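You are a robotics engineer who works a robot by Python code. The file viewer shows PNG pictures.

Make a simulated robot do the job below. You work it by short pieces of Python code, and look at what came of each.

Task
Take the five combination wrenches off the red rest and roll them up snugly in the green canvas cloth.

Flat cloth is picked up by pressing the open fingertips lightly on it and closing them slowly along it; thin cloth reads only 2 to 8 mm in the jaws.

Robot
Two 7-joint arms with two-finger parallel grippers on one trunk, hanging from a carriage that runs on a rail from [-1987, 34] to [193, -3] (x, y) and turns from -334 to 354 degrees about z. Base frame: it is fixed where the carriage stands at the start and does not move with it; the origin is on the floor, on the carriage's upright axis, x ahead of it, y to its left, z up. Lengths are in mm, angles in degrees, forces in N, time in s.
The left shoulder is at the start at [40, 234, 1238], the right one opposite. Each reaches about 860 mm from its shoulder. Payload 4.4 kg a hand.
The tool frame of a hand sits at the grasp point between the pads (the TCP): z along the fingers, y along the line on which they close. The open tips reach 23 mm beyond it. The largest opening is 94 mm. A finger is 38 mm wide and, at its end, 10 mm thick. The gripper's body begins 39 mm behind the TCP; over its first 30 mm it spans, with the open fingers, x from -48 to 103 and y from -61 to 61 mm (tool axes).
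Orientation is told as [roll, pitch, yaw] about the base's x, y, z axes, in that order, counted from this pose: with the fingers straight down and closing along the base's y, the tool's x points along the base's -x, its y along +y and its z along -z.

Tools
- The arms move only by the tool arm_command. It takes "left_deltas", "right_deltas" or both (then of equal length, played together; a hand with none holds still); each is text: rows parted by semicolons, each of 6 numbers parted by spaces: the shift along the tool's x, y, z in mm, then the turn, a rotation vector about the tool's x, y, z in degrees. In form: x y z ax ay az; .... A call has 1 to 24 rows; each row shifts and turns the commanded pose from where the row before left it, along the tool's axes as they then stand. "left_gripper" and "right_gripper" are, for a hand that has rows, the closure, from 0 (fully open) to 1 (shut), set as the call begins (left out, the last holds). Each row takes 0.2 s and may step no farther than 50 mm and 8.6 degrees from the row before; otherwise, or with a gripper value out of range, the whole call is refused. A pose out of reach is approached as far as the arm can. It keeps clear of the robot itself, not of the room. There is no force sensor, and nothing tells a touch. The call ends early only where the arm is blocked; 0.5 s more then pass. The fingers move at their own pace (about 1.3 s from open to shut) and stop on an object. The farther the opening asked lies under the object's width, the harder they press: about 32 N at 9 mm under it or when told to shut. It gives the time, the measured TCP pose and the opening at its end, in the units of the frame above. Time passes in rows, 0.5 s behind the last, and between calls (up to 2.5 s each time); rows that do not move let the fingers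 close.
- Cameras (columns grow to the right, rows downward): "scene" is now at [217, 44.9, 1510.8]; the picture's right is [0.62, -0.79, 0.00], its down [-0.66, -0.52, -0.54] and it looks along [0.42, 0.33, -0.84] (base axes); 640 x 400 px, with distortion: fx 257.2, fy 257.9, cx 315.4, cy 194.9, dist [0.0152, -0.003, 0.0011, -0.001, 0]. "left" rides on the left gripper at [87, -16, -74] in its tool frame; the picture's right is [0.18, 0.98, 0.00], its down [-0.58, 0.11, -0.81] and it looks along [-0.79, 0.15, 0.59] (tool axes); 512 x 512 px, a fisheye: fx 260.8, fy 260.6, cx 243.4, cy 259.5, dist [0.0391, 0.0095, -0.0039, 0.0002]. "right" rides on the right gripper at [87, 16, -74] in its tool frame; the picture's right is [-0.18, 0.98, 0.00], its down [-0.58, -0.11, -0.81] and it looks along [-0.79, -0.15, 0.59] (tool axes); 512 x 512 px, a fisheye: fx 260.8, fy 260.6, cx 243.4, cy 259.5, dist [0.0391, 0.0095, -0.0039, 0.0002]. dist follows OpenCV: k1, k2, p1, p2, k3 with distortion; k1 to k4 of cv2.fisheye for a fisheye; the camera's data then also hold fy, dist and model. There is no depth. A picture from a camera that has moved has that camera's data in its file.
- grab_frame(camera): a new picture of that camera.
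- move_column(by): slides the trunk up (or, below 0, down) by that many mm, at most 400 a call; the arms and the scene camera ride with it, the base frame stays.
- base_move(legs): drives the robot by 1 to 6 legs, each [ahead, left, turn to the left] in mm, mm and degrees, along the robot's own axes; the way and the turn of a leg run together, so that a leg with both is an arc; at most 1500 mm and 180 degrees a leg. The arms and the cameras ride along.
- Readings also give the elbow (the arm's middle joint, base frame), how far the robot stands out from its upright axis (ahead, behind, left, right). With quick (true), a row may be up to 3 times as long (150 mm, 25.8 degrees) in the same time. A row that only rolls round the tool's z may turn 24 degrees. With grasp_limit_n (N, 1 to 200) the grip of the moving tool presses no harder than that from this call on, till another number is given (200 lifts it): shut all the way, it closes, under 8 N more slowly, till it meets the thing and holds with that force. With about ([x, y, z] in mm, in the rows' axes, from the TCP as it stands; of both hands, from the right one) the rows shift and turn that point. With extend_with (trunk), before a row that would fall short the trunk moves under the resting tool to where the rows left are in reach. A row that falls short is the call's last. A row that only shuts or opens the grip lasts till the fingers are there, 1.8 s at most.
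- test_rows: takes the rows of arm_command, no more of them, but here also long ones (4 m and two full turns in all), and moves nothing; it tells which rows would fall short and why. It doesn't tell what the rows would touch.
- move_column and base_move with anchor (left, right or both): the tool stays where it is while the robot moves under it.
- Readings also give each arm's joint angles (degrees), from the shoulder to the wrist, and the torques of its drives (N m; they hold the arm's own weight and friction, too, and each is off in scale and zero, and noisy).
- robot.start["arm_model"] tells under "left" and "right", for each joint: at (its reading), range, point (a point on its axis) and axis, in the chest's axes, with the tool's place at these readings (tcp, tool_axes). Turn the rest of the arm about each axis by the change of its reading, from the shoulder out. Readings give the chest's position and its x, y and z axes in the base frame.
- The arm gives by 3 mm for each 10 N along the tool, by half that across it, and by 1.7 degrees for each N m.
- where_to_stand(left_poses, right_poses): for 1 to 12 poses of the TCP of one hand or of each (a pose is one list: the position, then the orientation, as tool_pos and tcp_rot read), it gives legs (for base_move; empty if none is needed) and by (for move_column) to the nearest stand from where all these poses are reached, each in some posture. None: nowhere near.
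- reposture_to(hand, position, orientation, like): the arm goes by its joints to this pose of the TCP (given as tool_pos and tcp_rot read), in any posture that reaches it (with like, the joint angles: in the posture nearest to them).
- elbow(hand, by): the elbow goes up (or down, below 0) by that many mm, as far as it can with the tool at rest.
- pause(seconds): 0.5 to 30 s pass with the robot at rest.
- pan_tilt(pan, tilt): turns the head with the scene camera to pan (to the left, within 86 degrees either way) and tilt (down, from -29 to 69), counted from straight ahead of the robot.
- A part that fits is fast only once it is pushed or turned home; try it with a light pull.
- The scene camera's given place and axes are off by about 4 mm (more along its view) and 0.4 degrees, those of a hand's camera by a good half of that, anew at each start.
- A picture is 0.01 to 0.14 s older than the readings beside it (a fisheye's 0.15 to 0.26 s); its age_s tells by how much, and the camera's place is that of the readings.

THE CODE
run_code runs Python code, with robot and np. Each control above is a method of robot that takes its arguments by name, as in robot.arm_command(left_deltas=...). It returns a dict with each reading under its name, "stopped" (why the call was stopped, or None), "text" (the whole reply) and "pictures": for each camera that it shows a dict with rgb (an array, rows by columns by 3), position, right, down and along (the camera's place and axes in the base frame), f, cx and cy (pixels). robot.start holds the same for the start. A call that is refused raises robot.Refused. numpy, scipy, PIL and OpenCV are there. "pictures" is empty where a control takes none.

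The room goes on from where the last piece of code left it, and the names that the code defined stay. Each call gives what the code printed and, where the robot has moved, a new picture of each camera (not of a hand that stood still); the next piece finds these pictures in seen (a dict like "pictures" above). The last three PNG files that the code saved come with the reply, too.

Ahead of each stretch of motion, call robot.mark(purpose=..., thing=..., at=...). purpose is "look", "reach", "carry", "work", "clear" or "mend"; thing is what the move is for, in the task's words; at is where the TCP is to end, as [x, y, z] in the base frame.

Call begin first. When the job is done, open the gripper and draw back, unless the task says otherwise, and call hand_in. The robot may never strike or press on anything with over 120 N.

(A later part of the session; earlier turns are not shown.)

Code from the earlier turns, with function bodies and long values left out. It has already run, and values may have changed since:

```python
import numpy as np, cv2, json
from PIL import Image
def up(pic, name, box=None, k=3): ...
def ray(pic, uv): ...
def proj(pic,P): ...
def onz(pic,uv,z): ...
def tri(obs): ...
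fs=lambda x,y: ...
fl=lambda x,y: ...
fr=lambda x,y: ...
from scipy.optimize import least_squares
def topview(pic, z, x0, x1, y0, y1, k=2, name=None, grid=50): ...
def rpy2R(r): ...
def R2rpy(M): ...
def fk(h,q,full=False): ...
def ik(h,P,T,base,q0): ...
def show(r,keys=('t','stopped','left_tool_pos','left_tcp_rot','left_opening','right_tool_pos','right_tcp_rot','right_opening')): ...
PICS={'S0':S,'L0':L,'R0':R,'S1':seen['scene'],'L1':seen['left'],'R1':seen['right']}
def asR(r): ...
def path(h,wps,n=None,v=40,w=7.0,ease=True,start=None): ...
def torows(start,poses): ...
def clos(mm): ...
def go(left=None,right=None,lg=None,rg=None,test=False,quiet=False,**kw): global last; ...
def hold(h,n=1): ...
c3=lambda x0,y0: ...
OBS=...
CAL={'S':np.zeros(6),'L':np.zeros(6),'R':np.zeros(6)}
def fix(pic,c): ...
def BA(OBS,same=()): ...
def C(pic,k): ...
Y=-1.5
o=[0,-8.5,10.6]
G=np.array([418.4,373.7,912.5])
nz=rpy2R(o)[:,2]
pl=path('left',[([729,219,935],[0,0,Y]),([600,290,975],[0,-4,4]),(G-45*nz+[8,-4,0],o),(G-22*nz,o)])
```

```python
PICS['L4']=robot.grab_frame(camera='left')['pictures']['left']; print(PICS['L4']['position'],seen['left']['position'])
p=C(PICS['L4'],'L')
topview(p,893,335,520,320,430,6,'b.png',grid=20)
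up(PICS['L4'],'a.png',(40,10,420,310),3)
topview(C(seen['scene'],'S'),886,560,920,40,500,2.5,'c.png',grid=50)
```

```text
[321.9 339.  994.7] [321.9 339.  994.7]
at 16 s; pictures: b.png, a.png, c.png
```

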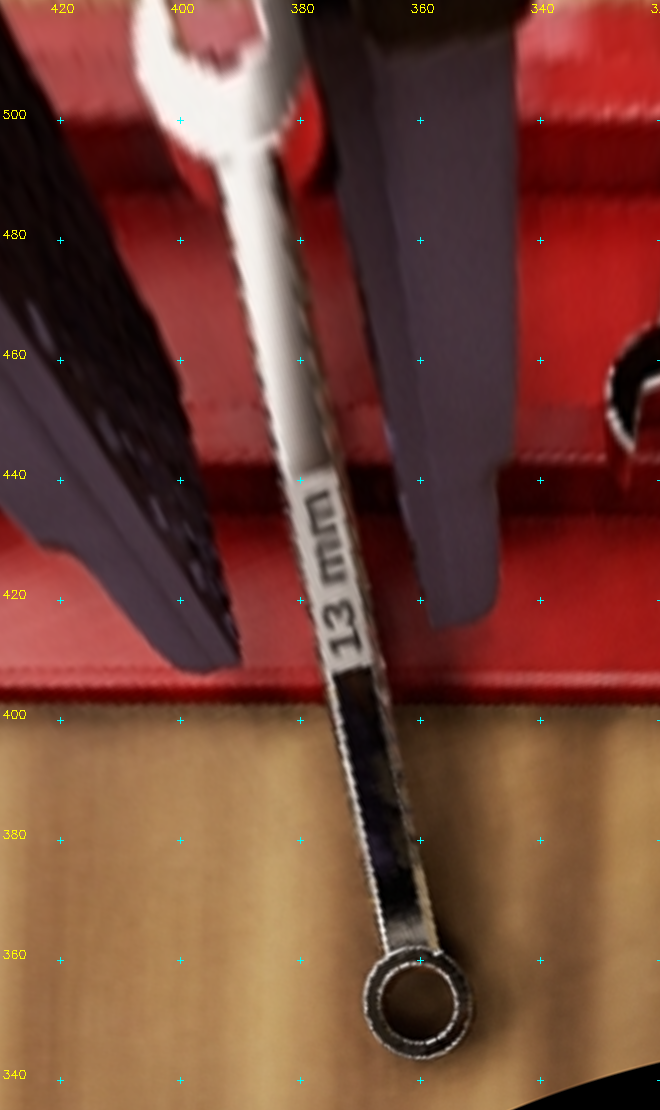

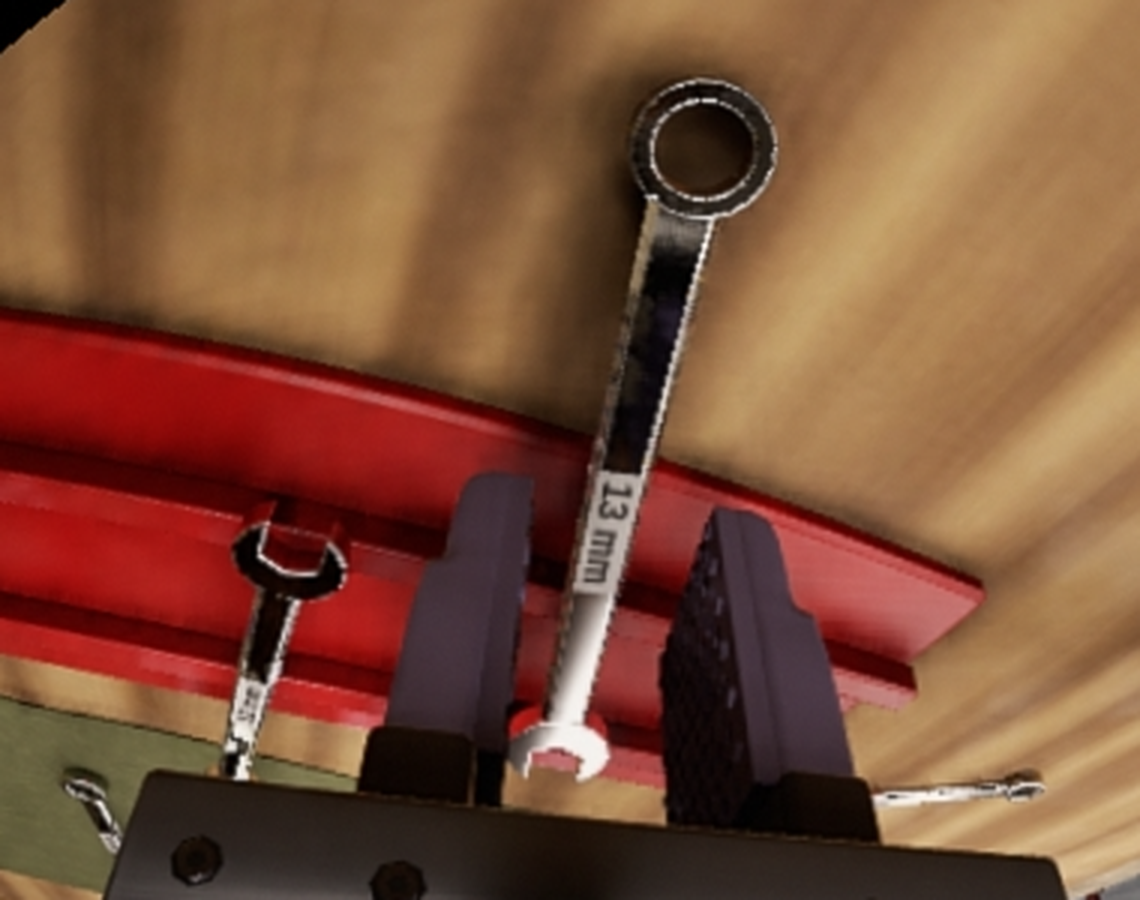

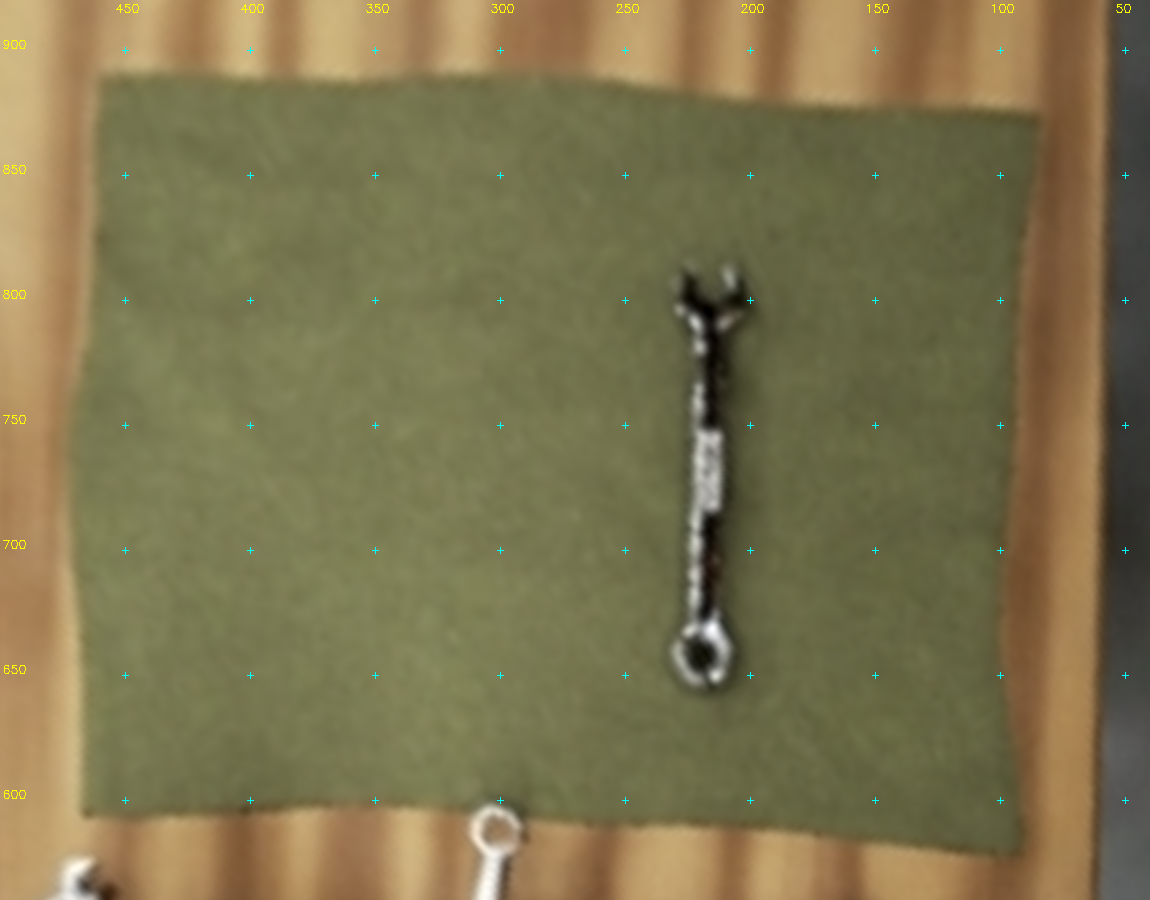

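```python
l4=c3(40,10)
OBS['w13 ring']['L4']=l4(703,149); OBS['w13 lab a']['L4']=l4(620,472); OBS['w13 lab b']['L4']=l4(594,594)
OBS['w12 open']['L4']=l4(290,560); OBS['rest nl']['L4']=l4(985,590); OBS['rib nl']['L4']=l4(905,708); OBS['w10 ring']['L4']=l4(1024,789); OBS['w13 open']['L4']=l4(558,753)
PT=BA(OBS,same=[('cloth nr','cloth nl','cloth fl'),('w10 open','w11 open')])
```

```text
rms 0.67 {'S': array([-0.94,  3.4 , -7.69, -0.31, -0.26, -0.32]), 'L': array([ 0.56,  0.54,  2.07, -0.11, -0.21, -0.04]), 'R': array([-0.45, -1.22, -3.2 ,  0.09,  0.08,  0.01])}
cloth nr [580.2  89.5 878.6] [2.  1.7 2.4]
cloth nl [595.8 471.  879. ] [2.  1.6 2.3]
cloth fl [895.1 464.3 878.8] [4.  3.1 2.5]
w11 ring [419.7 143.3 882.5] [2.1 1.9 3.5]
w11 open [547.1 156.1 881.8] [2.  1.5 2.4]
w12 ring [583.  296.2 898.4] [1.8 1.4 2.1]
w12 open [450.3 317.  899.2] [1.6 1.3 2.1]
w13 ring [357.1 361.7 885.5] [1.9 1.5 4.5]
w13 open [494.  387.2 905.8] [1.7 1.4 2.1]
w14 ring [409.3 428.6 896.1] [1.6 1.4 2.8]
w14 open [554.2 428.2 900.1] [1.9 1.5 2.3]
w14 label [483.5 428.3 898.3] [2.8 1.4 4.7]
w13 label [426.9 374.5 894.1] [1.6 1.4 2.4]
w12 label [516.6 306.1 898.7] [1.7 1.4 2.1]
w10 open [565.8 468.  882.2] [1.9 1.7 2.4]
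w10 ring [498.8 569.7 880.7] [1.9 1.9 2.4]
rest nr [418.5 171.3 882.8] [2.1 1.8 3.6]
rest nl [419.1 468.9 880.1] [1.7 1.4 2.2]
rest fl [545.1 467.9 885.6] [1.9 1.7 2.6]
rib nl [457.2 469.3 893.3] [1.8 1.5 2.3]
ext a [278.4 563.8 885.3] [1.8 2.6 4.3]
ext b [400.1 561.9 884.1] [1.8 2.  2.8]
w13 lab a [413.4 372.  891.7] [1.6 1.3 2.1]
w13 lab b [441.2 377.5 897.4] [1.6 1.3 2.1]
at 16 s; pictures: none, as the robot has not moved
```

```python
G=np.array([418.6,372.3,911.0])
r=go(path('left',[(G,o)],n=3))
r=go(hold('left'),lg=1.0)
up(robot.grab_frame(camera='left')['pictures']['left'],'a.png',(100,10,400,310),3)
```

```text
t 16.7 n 3 left pos [418.7, 372.6, 912.5] rot [0.0, -8.6, 10.6] open 26.1 err [0.1 0.3 1.5] q [34.0, 64.0, -60.0, 134.0, 52.0, -85.0, 55.0] tq [10.56, 8.59, 6.53, 3.14, -0.18, -0.01, 0.14]
t 17.9 n 1 left pos [418.6, 372.7, 912.6] rot [0.0, -8.6, 10.6] open 10.5 err [0.  0.4 1.6] q [34.0, 64.0, -60.0, 135.0, 52.0, -85.0, 55.0] tq [10.09, 8.21, 6.68, 2.93, -0.17, -0.14, 0.16]
at 18 s; pictures: scene, left, a.png
```

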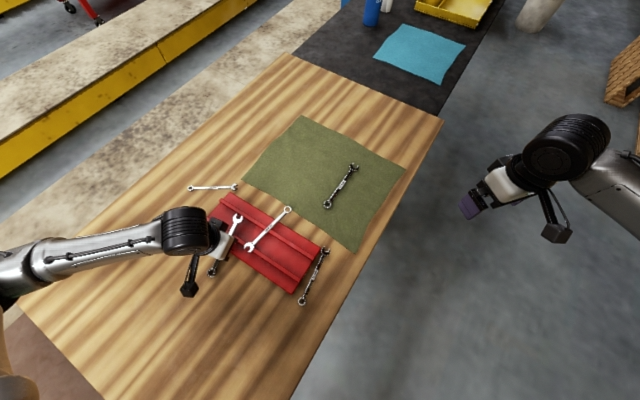

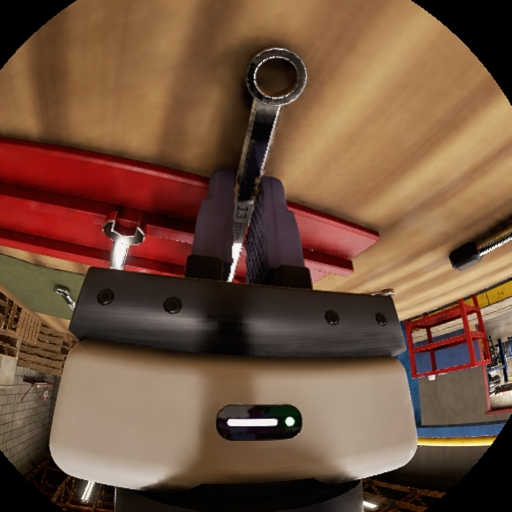

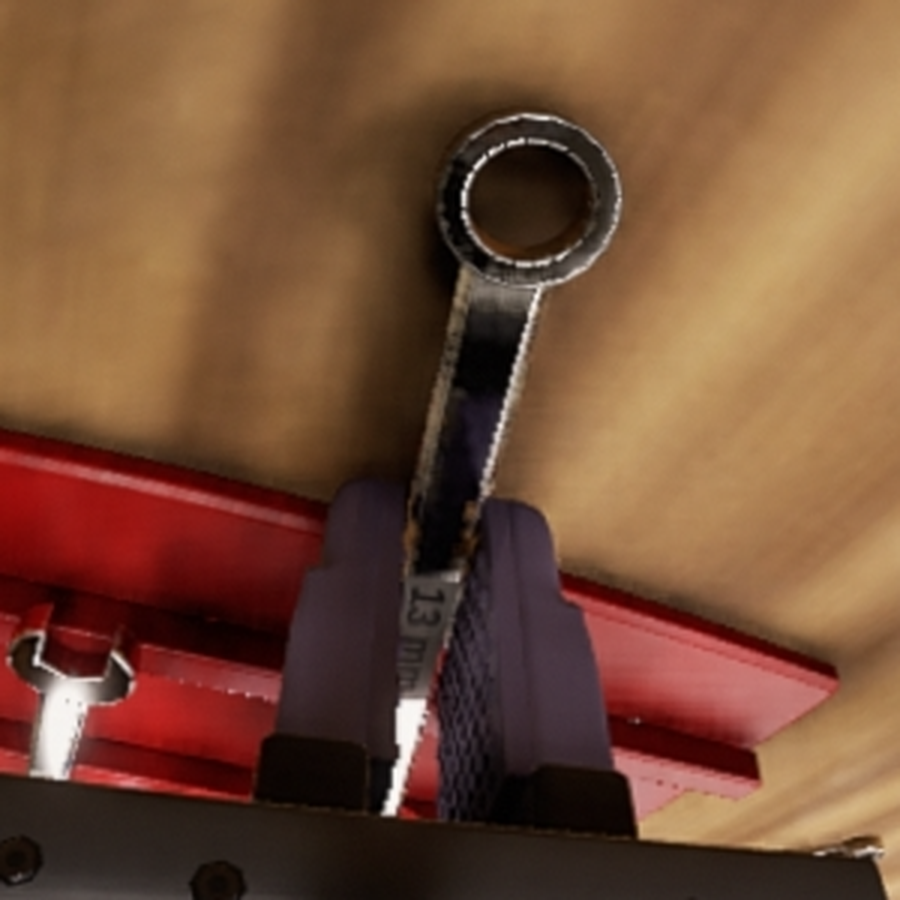

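```python
robot.mark(purpose='carry',thing='13 mm combination wrench',at=[728.5,218,912])
pl=path('left',[(G-30*nz+[2,0,0],o),([540,315,975],[0,-4,5]),([720,223,952],[0,0,Y]),([728.5,218,922],[0,0,Y])])
pl+=[(np.array([728.5,218,z]),rpy2R([0,0,Y])) for z in (916,913)]
r=go(pl)
```

```text
t 21.4 n 16 left pos [728.6, 218.2, 910.5] rot [0.0, 0.1, -1.5] open 10.4 err [ 0.1  0.2 -2.5] q [63.0, 11.0, -72.0, 71.0, 61.0, -92.0, 34.0] tq [23.06, -1.73, 7.46, 2.65, -0.11, -0.09, 0.11]
at 21 s; pictures: scene, left
```

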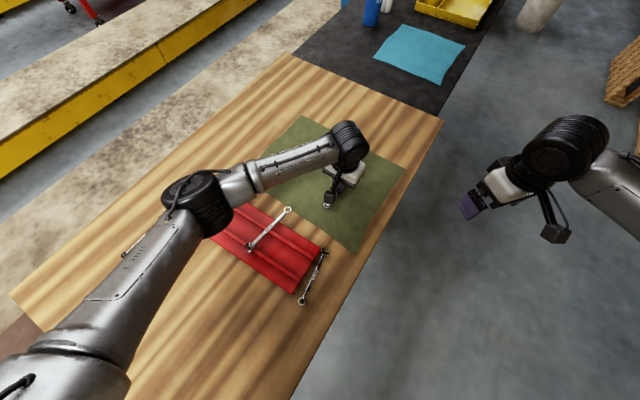

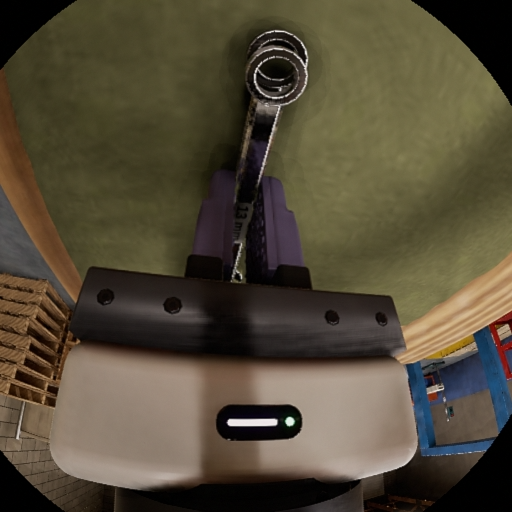

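```python
g=robot.grab_frame(camera='left')['pictures']['left']; print(g['position'])
up(g,'a.png',(220,15,340,135),8); up(PICS['L3'],'b.png',(220,15,340,135),8)
```

```text
[640.3 204.1 985.8]
at 21 s; pictures: a.png, b.png
```

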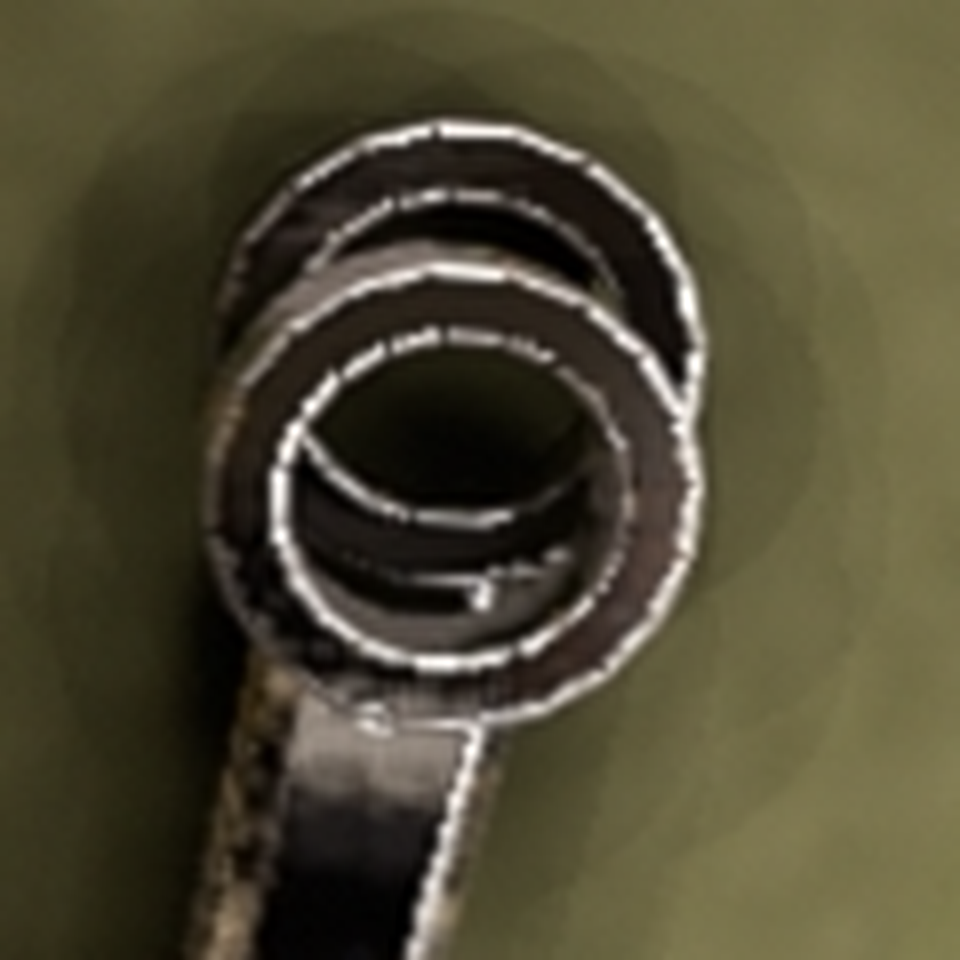

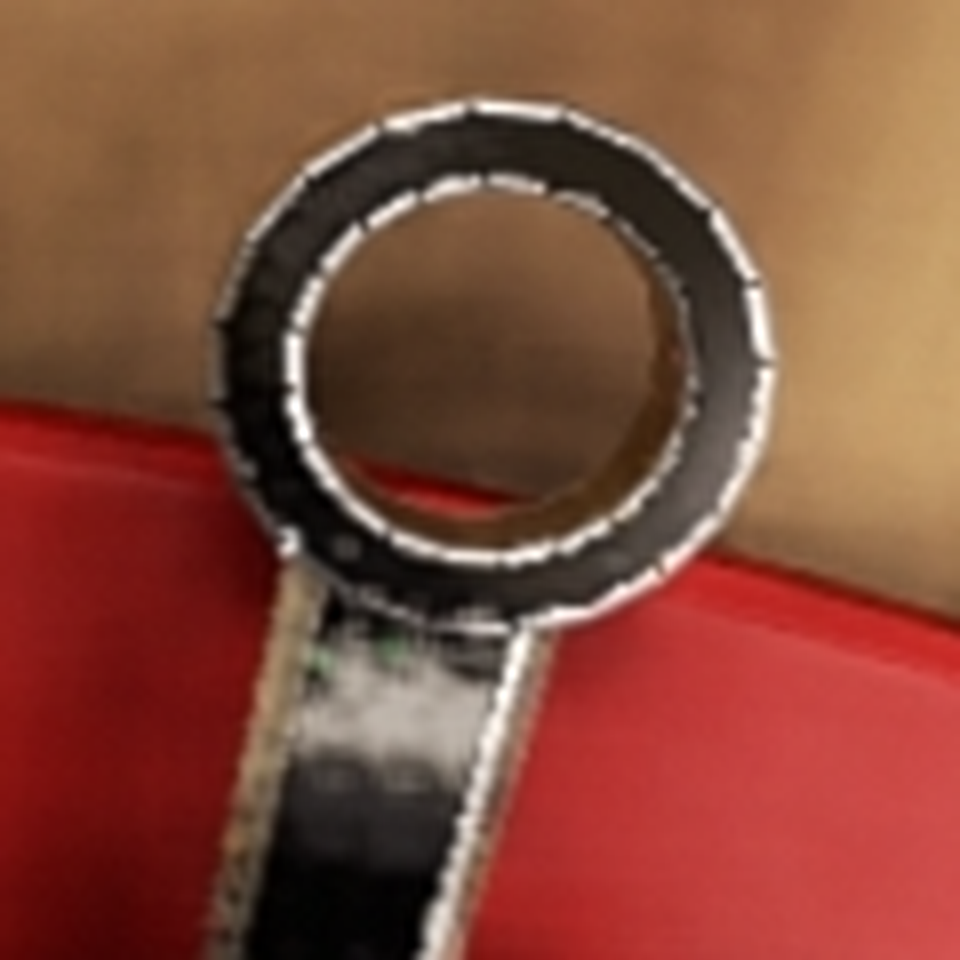

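```python
def ringfit(pic,pts,z=None,D=None):
    def dia(zz):
        Q=onz(pic,np.array(pts),zz)[:,:2]; A=np.c_[2*Q,np.ones(len(Q))]; c=np.linalg.lstsq(A,(Q**2).sum(1),rcond=None)[0]
        return c[:2],2*np.sqrt(c[2]+c[0]**2+c[1]**2)
    if z is not None: return dia(z)
    zc=pic['position'][2]; d0=dia(zc-100)[1]; zz=zc-100*D/d0; return dia(zz)[0],zz
c8=lambda x,y:(220+(x+.5)/8-.5,15+(y+.5)/8-.5)
inner14=[c8(*q) for q in ((490,180),(294,360),(480,555),(695,380),(370,220),(620,520))]
c,D14=ringfit(C(PICS['L3'],'L'),inner14,z=897); print('14 inner',c,D14)
print('14 inner if 14.3',ringfit(C(PICS['L3'],'L'),inner14,D=14.6))
print('14 now',ringfit(C(g,'L'),[c8(*q) for q in ((455,193),(330,250),(590,250),(460,518),(305,435),(590,465))],D=D14))
print('13 now',ringfit(C(g,'L'),[c8(*q) for q in ((450,335),(280,490),(445,663),(630,490),(330,380),(570,630))],D=D14*13/14))
```

```text
14 inner [409.48276586 427.84448593] 16.242712888739053
14 inner if 14.3 (array([407.90154014, 426.32493763]), np.float64(906.2853986663026))
14 now (array([660.20411844, 220.22718337]), np.float64(877.7649971301117))
13 now (array([664.25913569, 219.58220786]), np.float64(890.9859290196621))
at 21 s; pictures: none, as the robot has not moved
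```

```python
r=go([(np.array([728.5,218,z]),rpy2R([0,0,Y])) for z in (910,908)])
g2=robot.grab_frame(camera='left')['pictures']['left']; print(g2['position'])
up(g2,'a.png',(220,15,340,135),8)
up(PICS['R2'],'b.png',(260,80,512,300),5)
```

```text
t 22.1 n 2 left pos [730.1, 217.8, 910.9] rot [0.0, 0.0, -1.5] open 10.4 err [ 1.6 -0.2  2.9] q [63.0, 10.0, -72.0, 70.0, 60.0, -92.0, 34.0] tq [21.31, -1.96, 6.26, 1.97, -0.2, -0.09, 0.16]
[641.4 202.9 983.7]
at 22 s; pictures: scene, a.png, b.png
```

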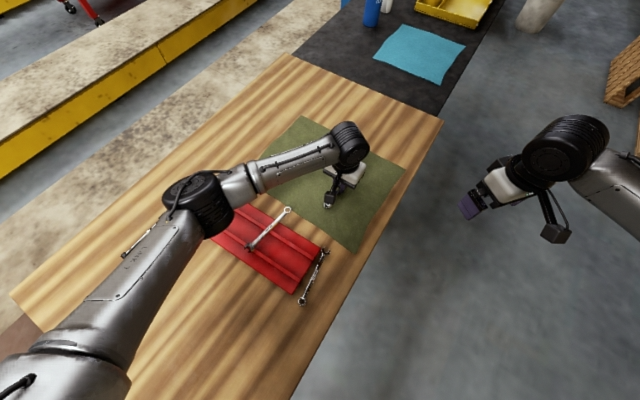

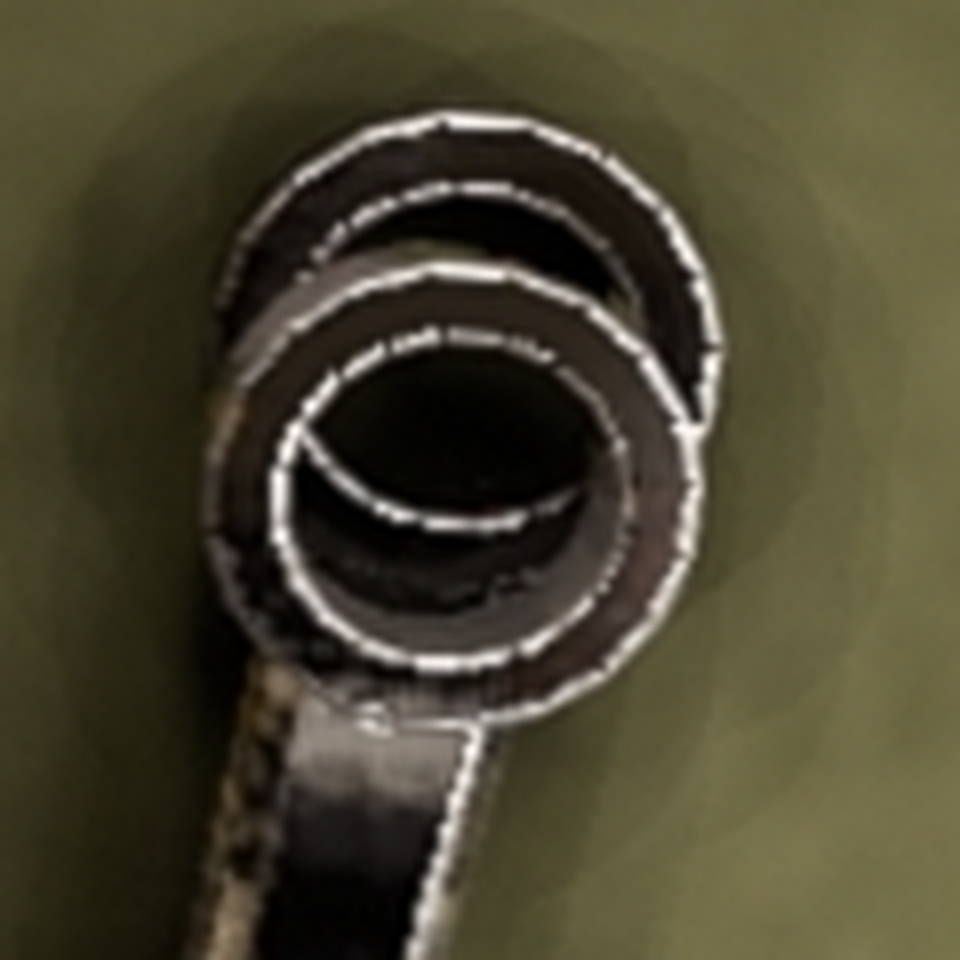

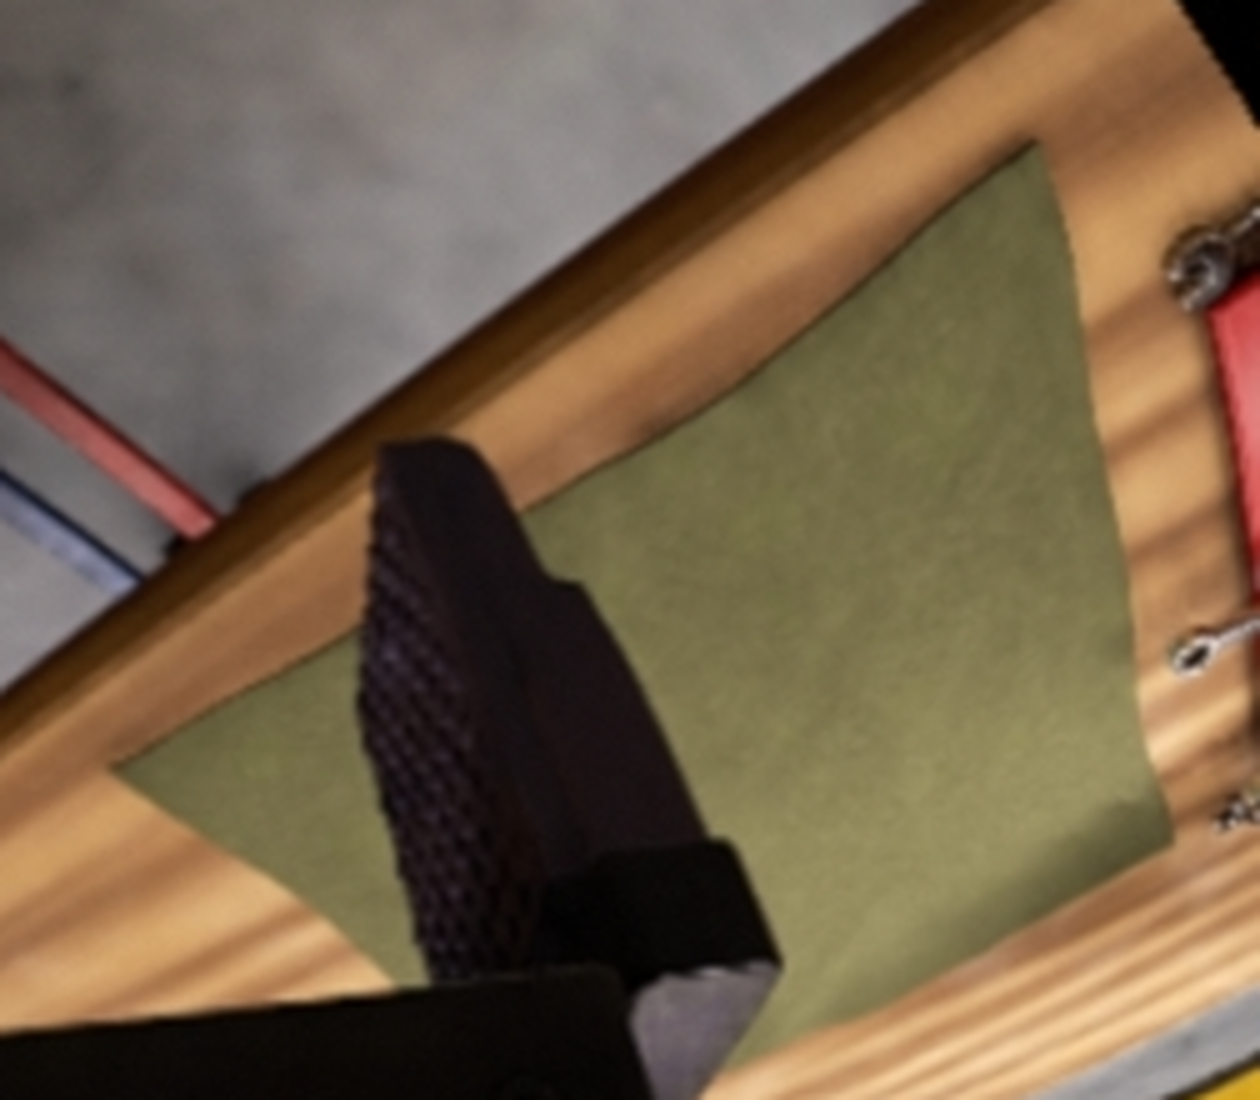

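```python
robot.mark(purpose='clear',thing='13 mm combination wrench',at=[728.5,218,908])
r=go(hold('left'),lg=clos(26))
g3=robot.grab_frame(camera='left')['pictures']['left']; print(g3['position'])
up(g3,'a.png',(220,15,340,135),8)
```

```text
t 22.8 n 1 left pos [730.5, 216.8, 909.1] rot [0.0, -0.1, -1.5] open 26.2 err [ 2.  -1.2  1.1] q [63.0, 10.0, -72.0, 70.0, 60.0, -92.0, 34.0] tq [21.03, -1.35, 6.33, 1.44, -0.29, -0.39, 0.14]
[641.  201.8 984. ]
at 23 s; pictures: scene, left, a.png
```

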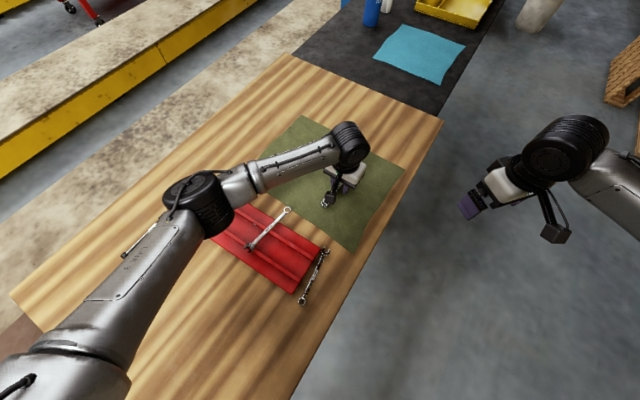

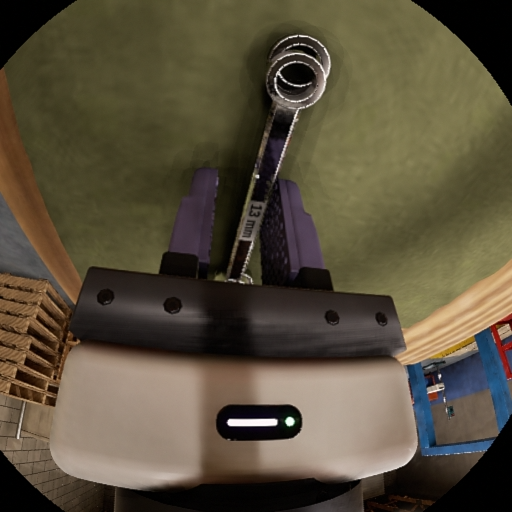

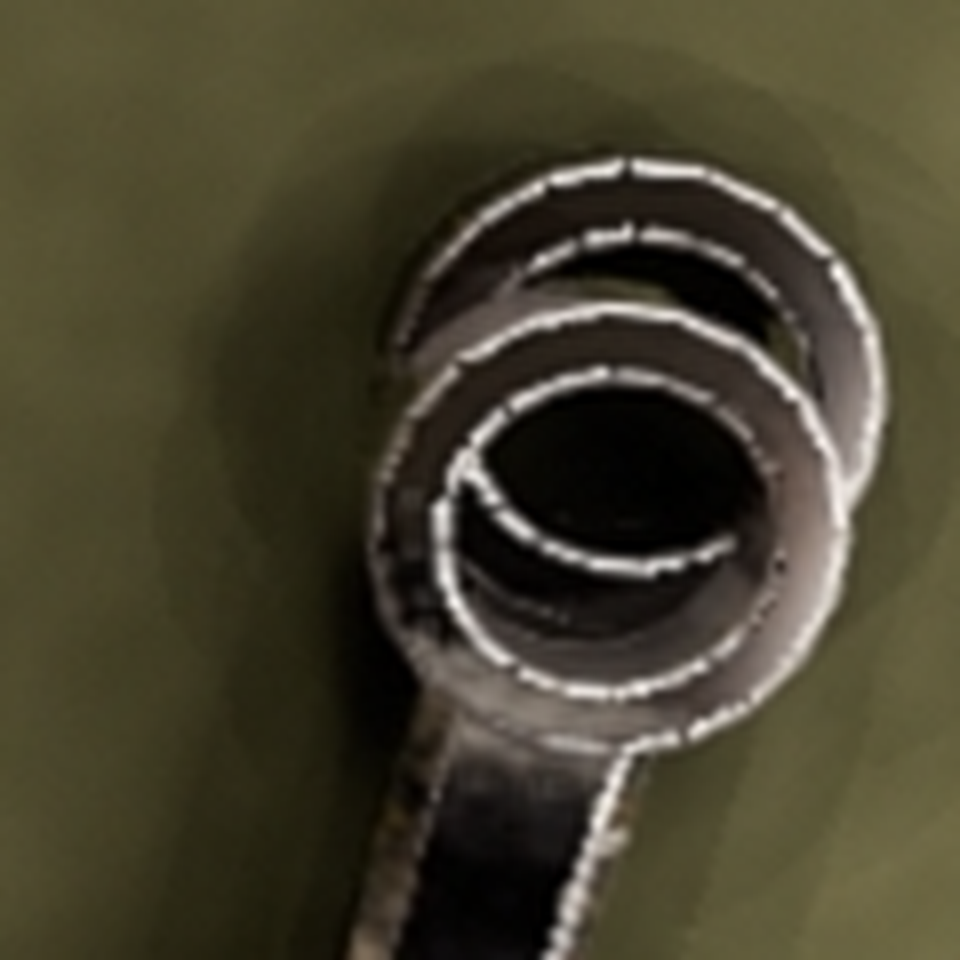

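```python
gr=robot.grab_frame(camera='right')['pictures']['right']; print(gr['position'],PICS['R2']['position'])
up(gr,'a.png',(330,150,490,290),7)
a=topview(C(seen['scene'],'S'),878,560,920,40,500,1.5,None,grid=50); b=topview(C(PICS['S2'],'S'),878,560,920,40,500,1.5,None,grid=50)
Image.fromarray(np.hstack([a,b])).save('b.png')
up(g3,'c.png',(160,20,360,300),4)
```

```text
[ 698.6 -144.8 1135.5] [ 699.  -143.9 1135.6]
at 23 s; pictures: a.png, b.png, c.png
```

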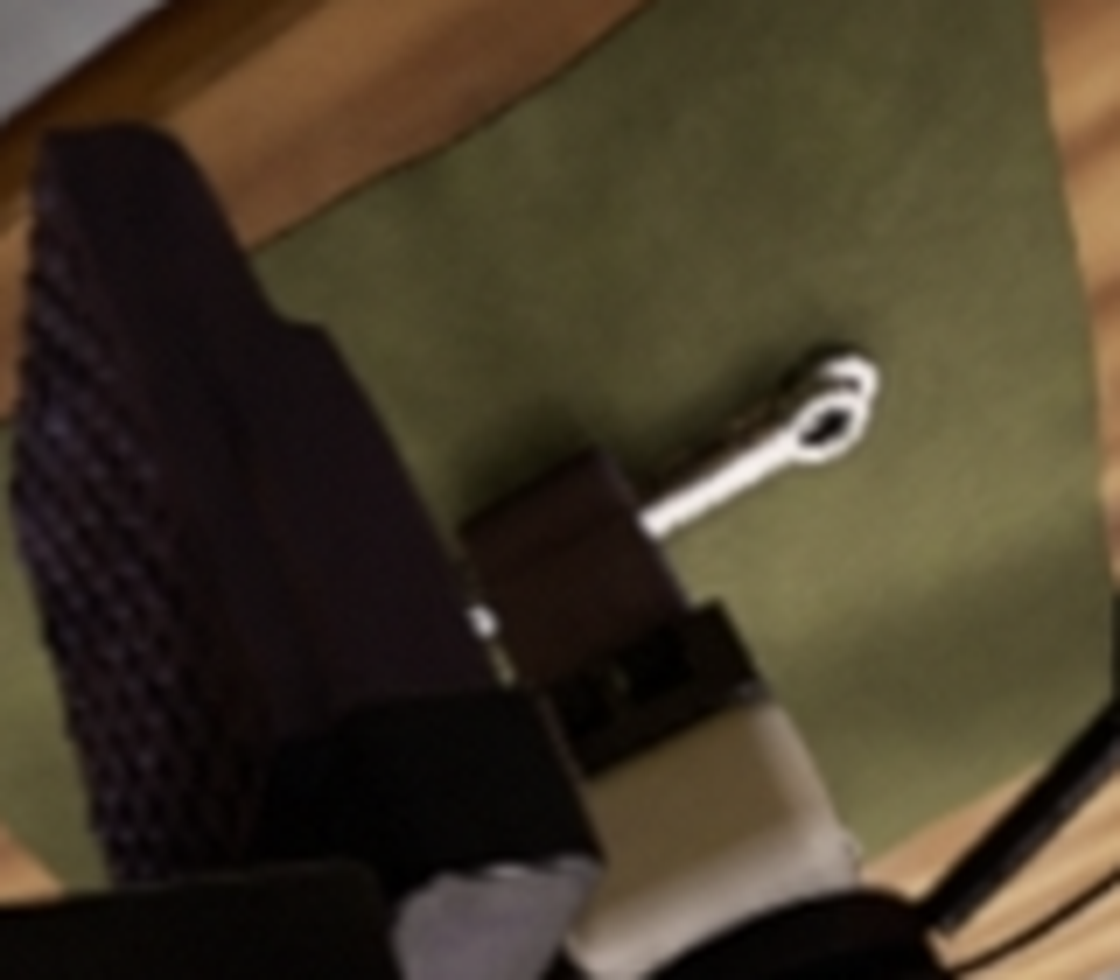

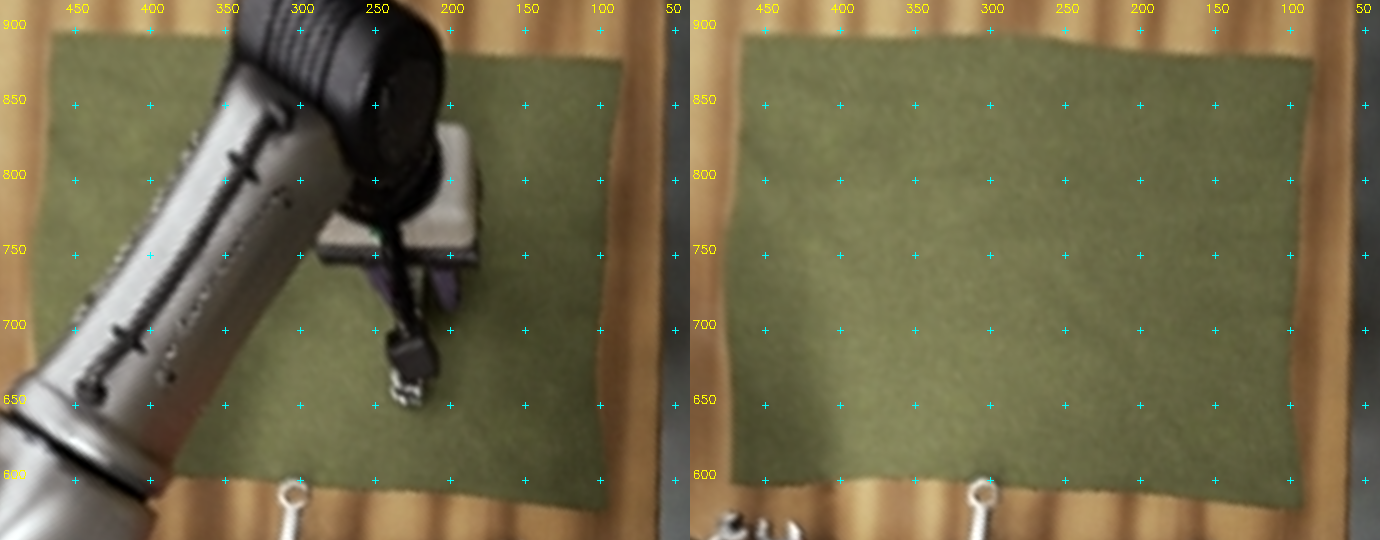

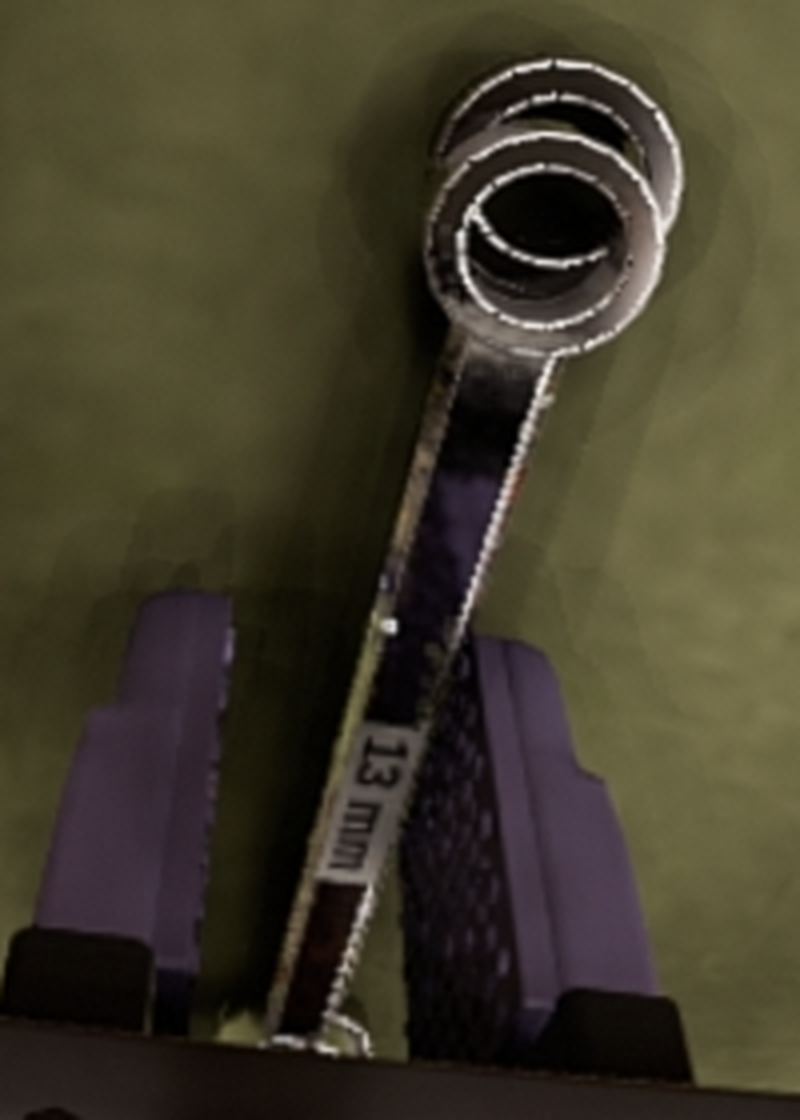

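```python
up(PICS['L2'],'a.png',(230,0,310,60),12)
PICS['L5']=g3
for z in (894,897,900,903,906):
    print(z, ringfit(C(PICS['L3'],'L'),inner14,z=z))
```

```text
894 (array([409.99364077, 428.3354336 ]), np.float64(16.77345355412652))
897 (array([409.48276586, 427.84448593]), np.float64(16.242712888739053))
900 (array([408.97189096, 427.35353825]), np.float64(15.711972223403667))
903 (array([408.46101605, 426.86259058]), np.float64(15.181231558060643))
906 (array([407.95014115, 426.3716429 ]), np.float64(14.65049089269326))
at 23 s; pictures: a.png
```

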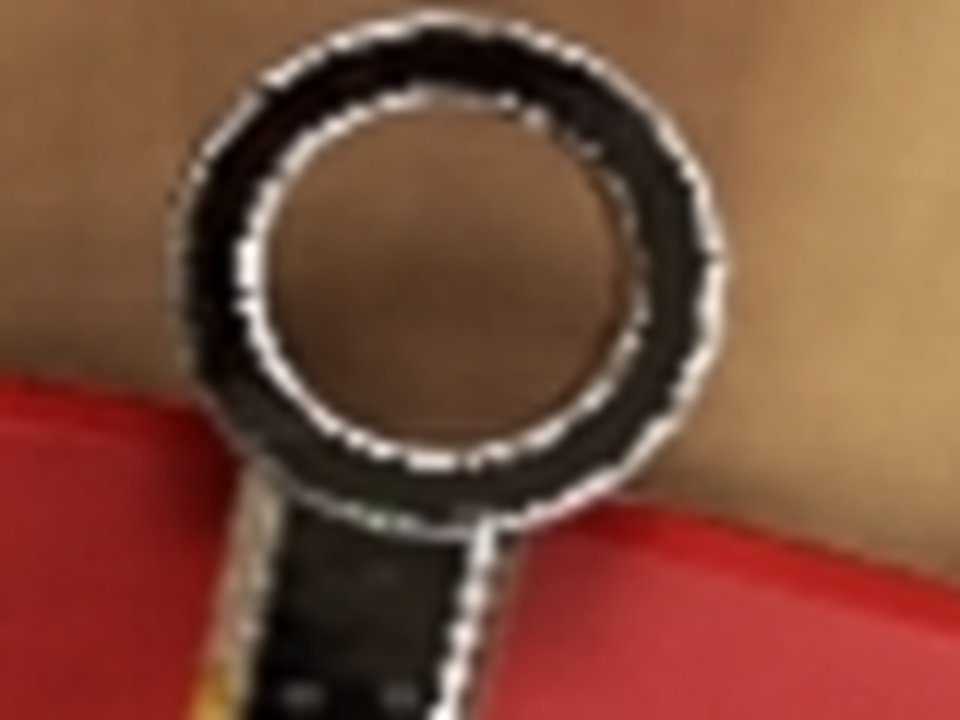

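```python
c12=lambda x,y:(230+(x+.5)/12-.5,(y+.5)/12-.5)
in2=[c12(*q) for q in ((445,93),(248,270),(435,460),(642,290),(310,145),(590,400),(305,405),(590,152))]
for z in (894,897,900,903,906):
    print(z, ringfit(C(PICS['L2'],'L'),in2,z=z)[1].round(2), ringfit(C(PICS['L3'],'L'),inner14,z=z)[1].round(2))
print(PICS['L2']['position'],PICS['L3']['position'],C(PICS['L3'],'L')['position'])
```

```text
894 16.39 16.77
897 16.07 16.24
900 15.75 15.71
903 15.43 15.18
906 15.11 14.65
[ 400.5  415.5 1048.1] [392.  411.9 989.6] [393.84802189 412.8195921  988.81157927]
at 23 s; pictures: none, as the robot has not moved
```

```python
def flow(a,b,z,box,k=2,win=48,step=40,show=True):
    A=cv2.cvtColor(topview(a,z,*box,k,None,0),cv2.COLOR_RGB2GRAY).astype(np.float32);B=cv2.cvtColor(topview(b,z,*box,k,None,0),cv2.COLOR_RGB2GRAY).astype(np.float32)
    A=cv2.GaussianBlur(A,(0,0),1.2)-cv2.GaussianBlur(A,(0,0),7);B=cv2.GaussianBlur(B,(0,0),1.2)-cv2.GaussianBlur(B,(0,0),7)
    m=24
    for i in range(m,A.shape[0]-win-m,step):
        row=[]
        for j in range(m,A.shape[1]-win-m,step):
            c=cv2.matchTemplate(B[i-m:i+win+m,j-m:j+win+m],A[i:i+win,j:j+win],cv2.TM_CCOEFF_NORMED); _,mx,_,l=cv2.minMaxLoc(c)
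            row.append('(%3d,%3d)%5.1f,%5.1f[%.1f]'%(box[1]-(i+win/2)/k,box[3]-(j+win/2)/k,-(l[1]-m)/k,-(l[0]-m)/k,mx))
        print(' '.join(row))
g3b=dict(g2); g3b['rgb']=g3['rgb']
flow(C(g2,'L'),C(g3b,'L'),877,(640,780,100,340),step=60)
```

```text
(756,316)  0.5,  3.5[0.8] (756,286)  0.0,  4.0[0.9] (756,256) -1.0, 12.0[0.8] (756,226) -3.0,  7.0[0.6] (756,196)-10.0,-11.5[0.5] (756,166) -1.0,  4.0[0.6] (756,136) -1.5,  3.5[0.6]
(726,316)  0.0,  4.0[0.9] (726,286)  0.0,  3.5[0.9] (726,256) -1.0,  7.5[0.6] (726,226) -7.0,  7.5[0.7] (726,196)  0.5, -9.0[0.6] (726,166) -1.0,  4.0[0.5] (726,136) -1.5,  4.0[0.7]
(696,316)  0.0,  4.0[0.9] (696,286)  0.0,  4.0[0.9] (696,256)  0.0,  4.5[0.9] (696,226) -2.5,  7.5[1.0] (696,196) 11.0, 11.0[0.8] (696,166) -1.0,  4.0[0.7] (696,136) -1.5,  4.0[0.5]
(666,316)  0.0,  4.5[0.9] (666,286)  0.0,  4.5[0.9] (666,256) -0.5,  4.5[0.8] (666,226)  0.0,  7.5[0.8] (666,196)  0.5,  8.0[0.9] (666,166) -1.5,  3.5[0.5] (666,136) -1.0,  4.5[0.7]
at 23 s; pictures: none, as the robot has not moved
```

```python
o=[0,0,-8.9]; G=np.array([485,312.7,918.0])
robot.mark(purpose='reach',thing='12 mm combination wrench',at=G.tolist())
pl=path('left',[([728.5,219,925],[0,0,Y]),([712,226,958],[0,0,Y]),([590,275,972],[0,0,-5]),(G+[6,-2,32],o),(G,o)])
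r=go(pl)
up(robot.grab_frame(camera='left')['pictures']['left'],'a.png',(100,60,400,310),3)
```

```text
t 25.5 n 11 left pos [486.9, 315.1, 921.2] rot [0.0, -0.3, -8.7] open 26.5 err [1.9 2.4 3.2] q [49.0, 48.0, -69.0, 124.0, 62.0, -95.0, 41.0] tq [12.91, 4.36, 5.75, 2.38, 0.07, -0.16, 0.15]
at 25 s; pictures: scene, left, a.png
```

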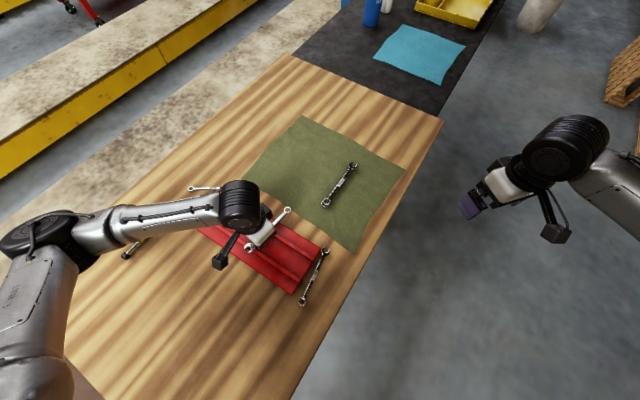

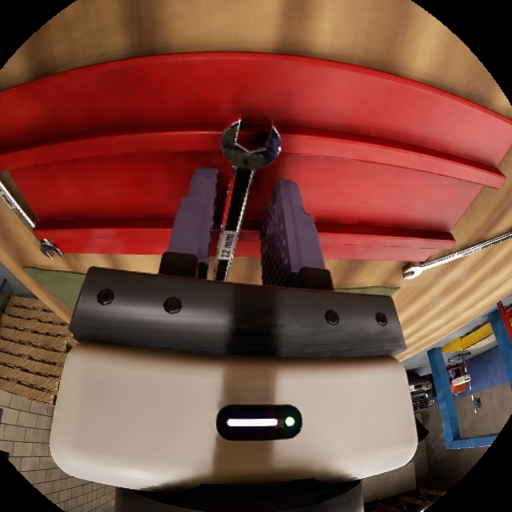

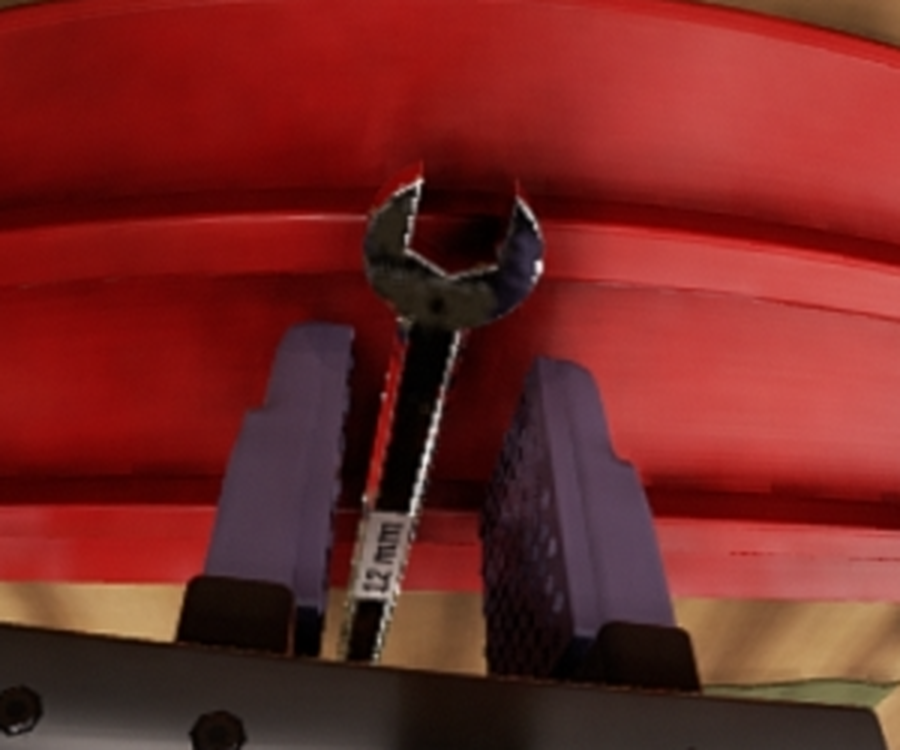

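```python
PICS['L6']=robot.grab_frame(camera='left')['pictures']['left']; print(PICS['L6']['position'],'-> TCP',PICS['L6']['position']-rpy2R(o)@[87,-16,-74])
l6=c3(100,60)
def pnp(pic,obs):
    def f(e):
        q=fix(pic,CAL['L']+np.r_[e,0,0,0]); return np.r_[np.concatenate([proj(q,PT[n])-uv for n,uv in obs.items()])/1.0,e/5]
    r=least_squares(f,np.zeros(3)); M=np.stack([pic['right'],pic['down'],pic['along']],1); return (M@r.x).round(1),r.fun.round(1)
print(pnp(PICS['L6'],{'w12 open':l6(457,243),'w12 label':l6(382,556),'w11 open':(50,248),'w10 open':(412,272),'rib nl':(499,188)}))
up(PICS['L6'],'a.png',(0,40,512,310),3)
```

```text
[398.  311.1 995.1] -> TCP [486.4278745  313.44755424 921.1       ]
(array([-0.4,  0.5, -0.8]), array([ 0.1,  0.3, -0.2, -0.3,  0.2,  2.3,  0.3, -1. , -0. , -1.1,  0.1,
       -0.2,  0. ]))
at 25 s; pictures: a.png
```

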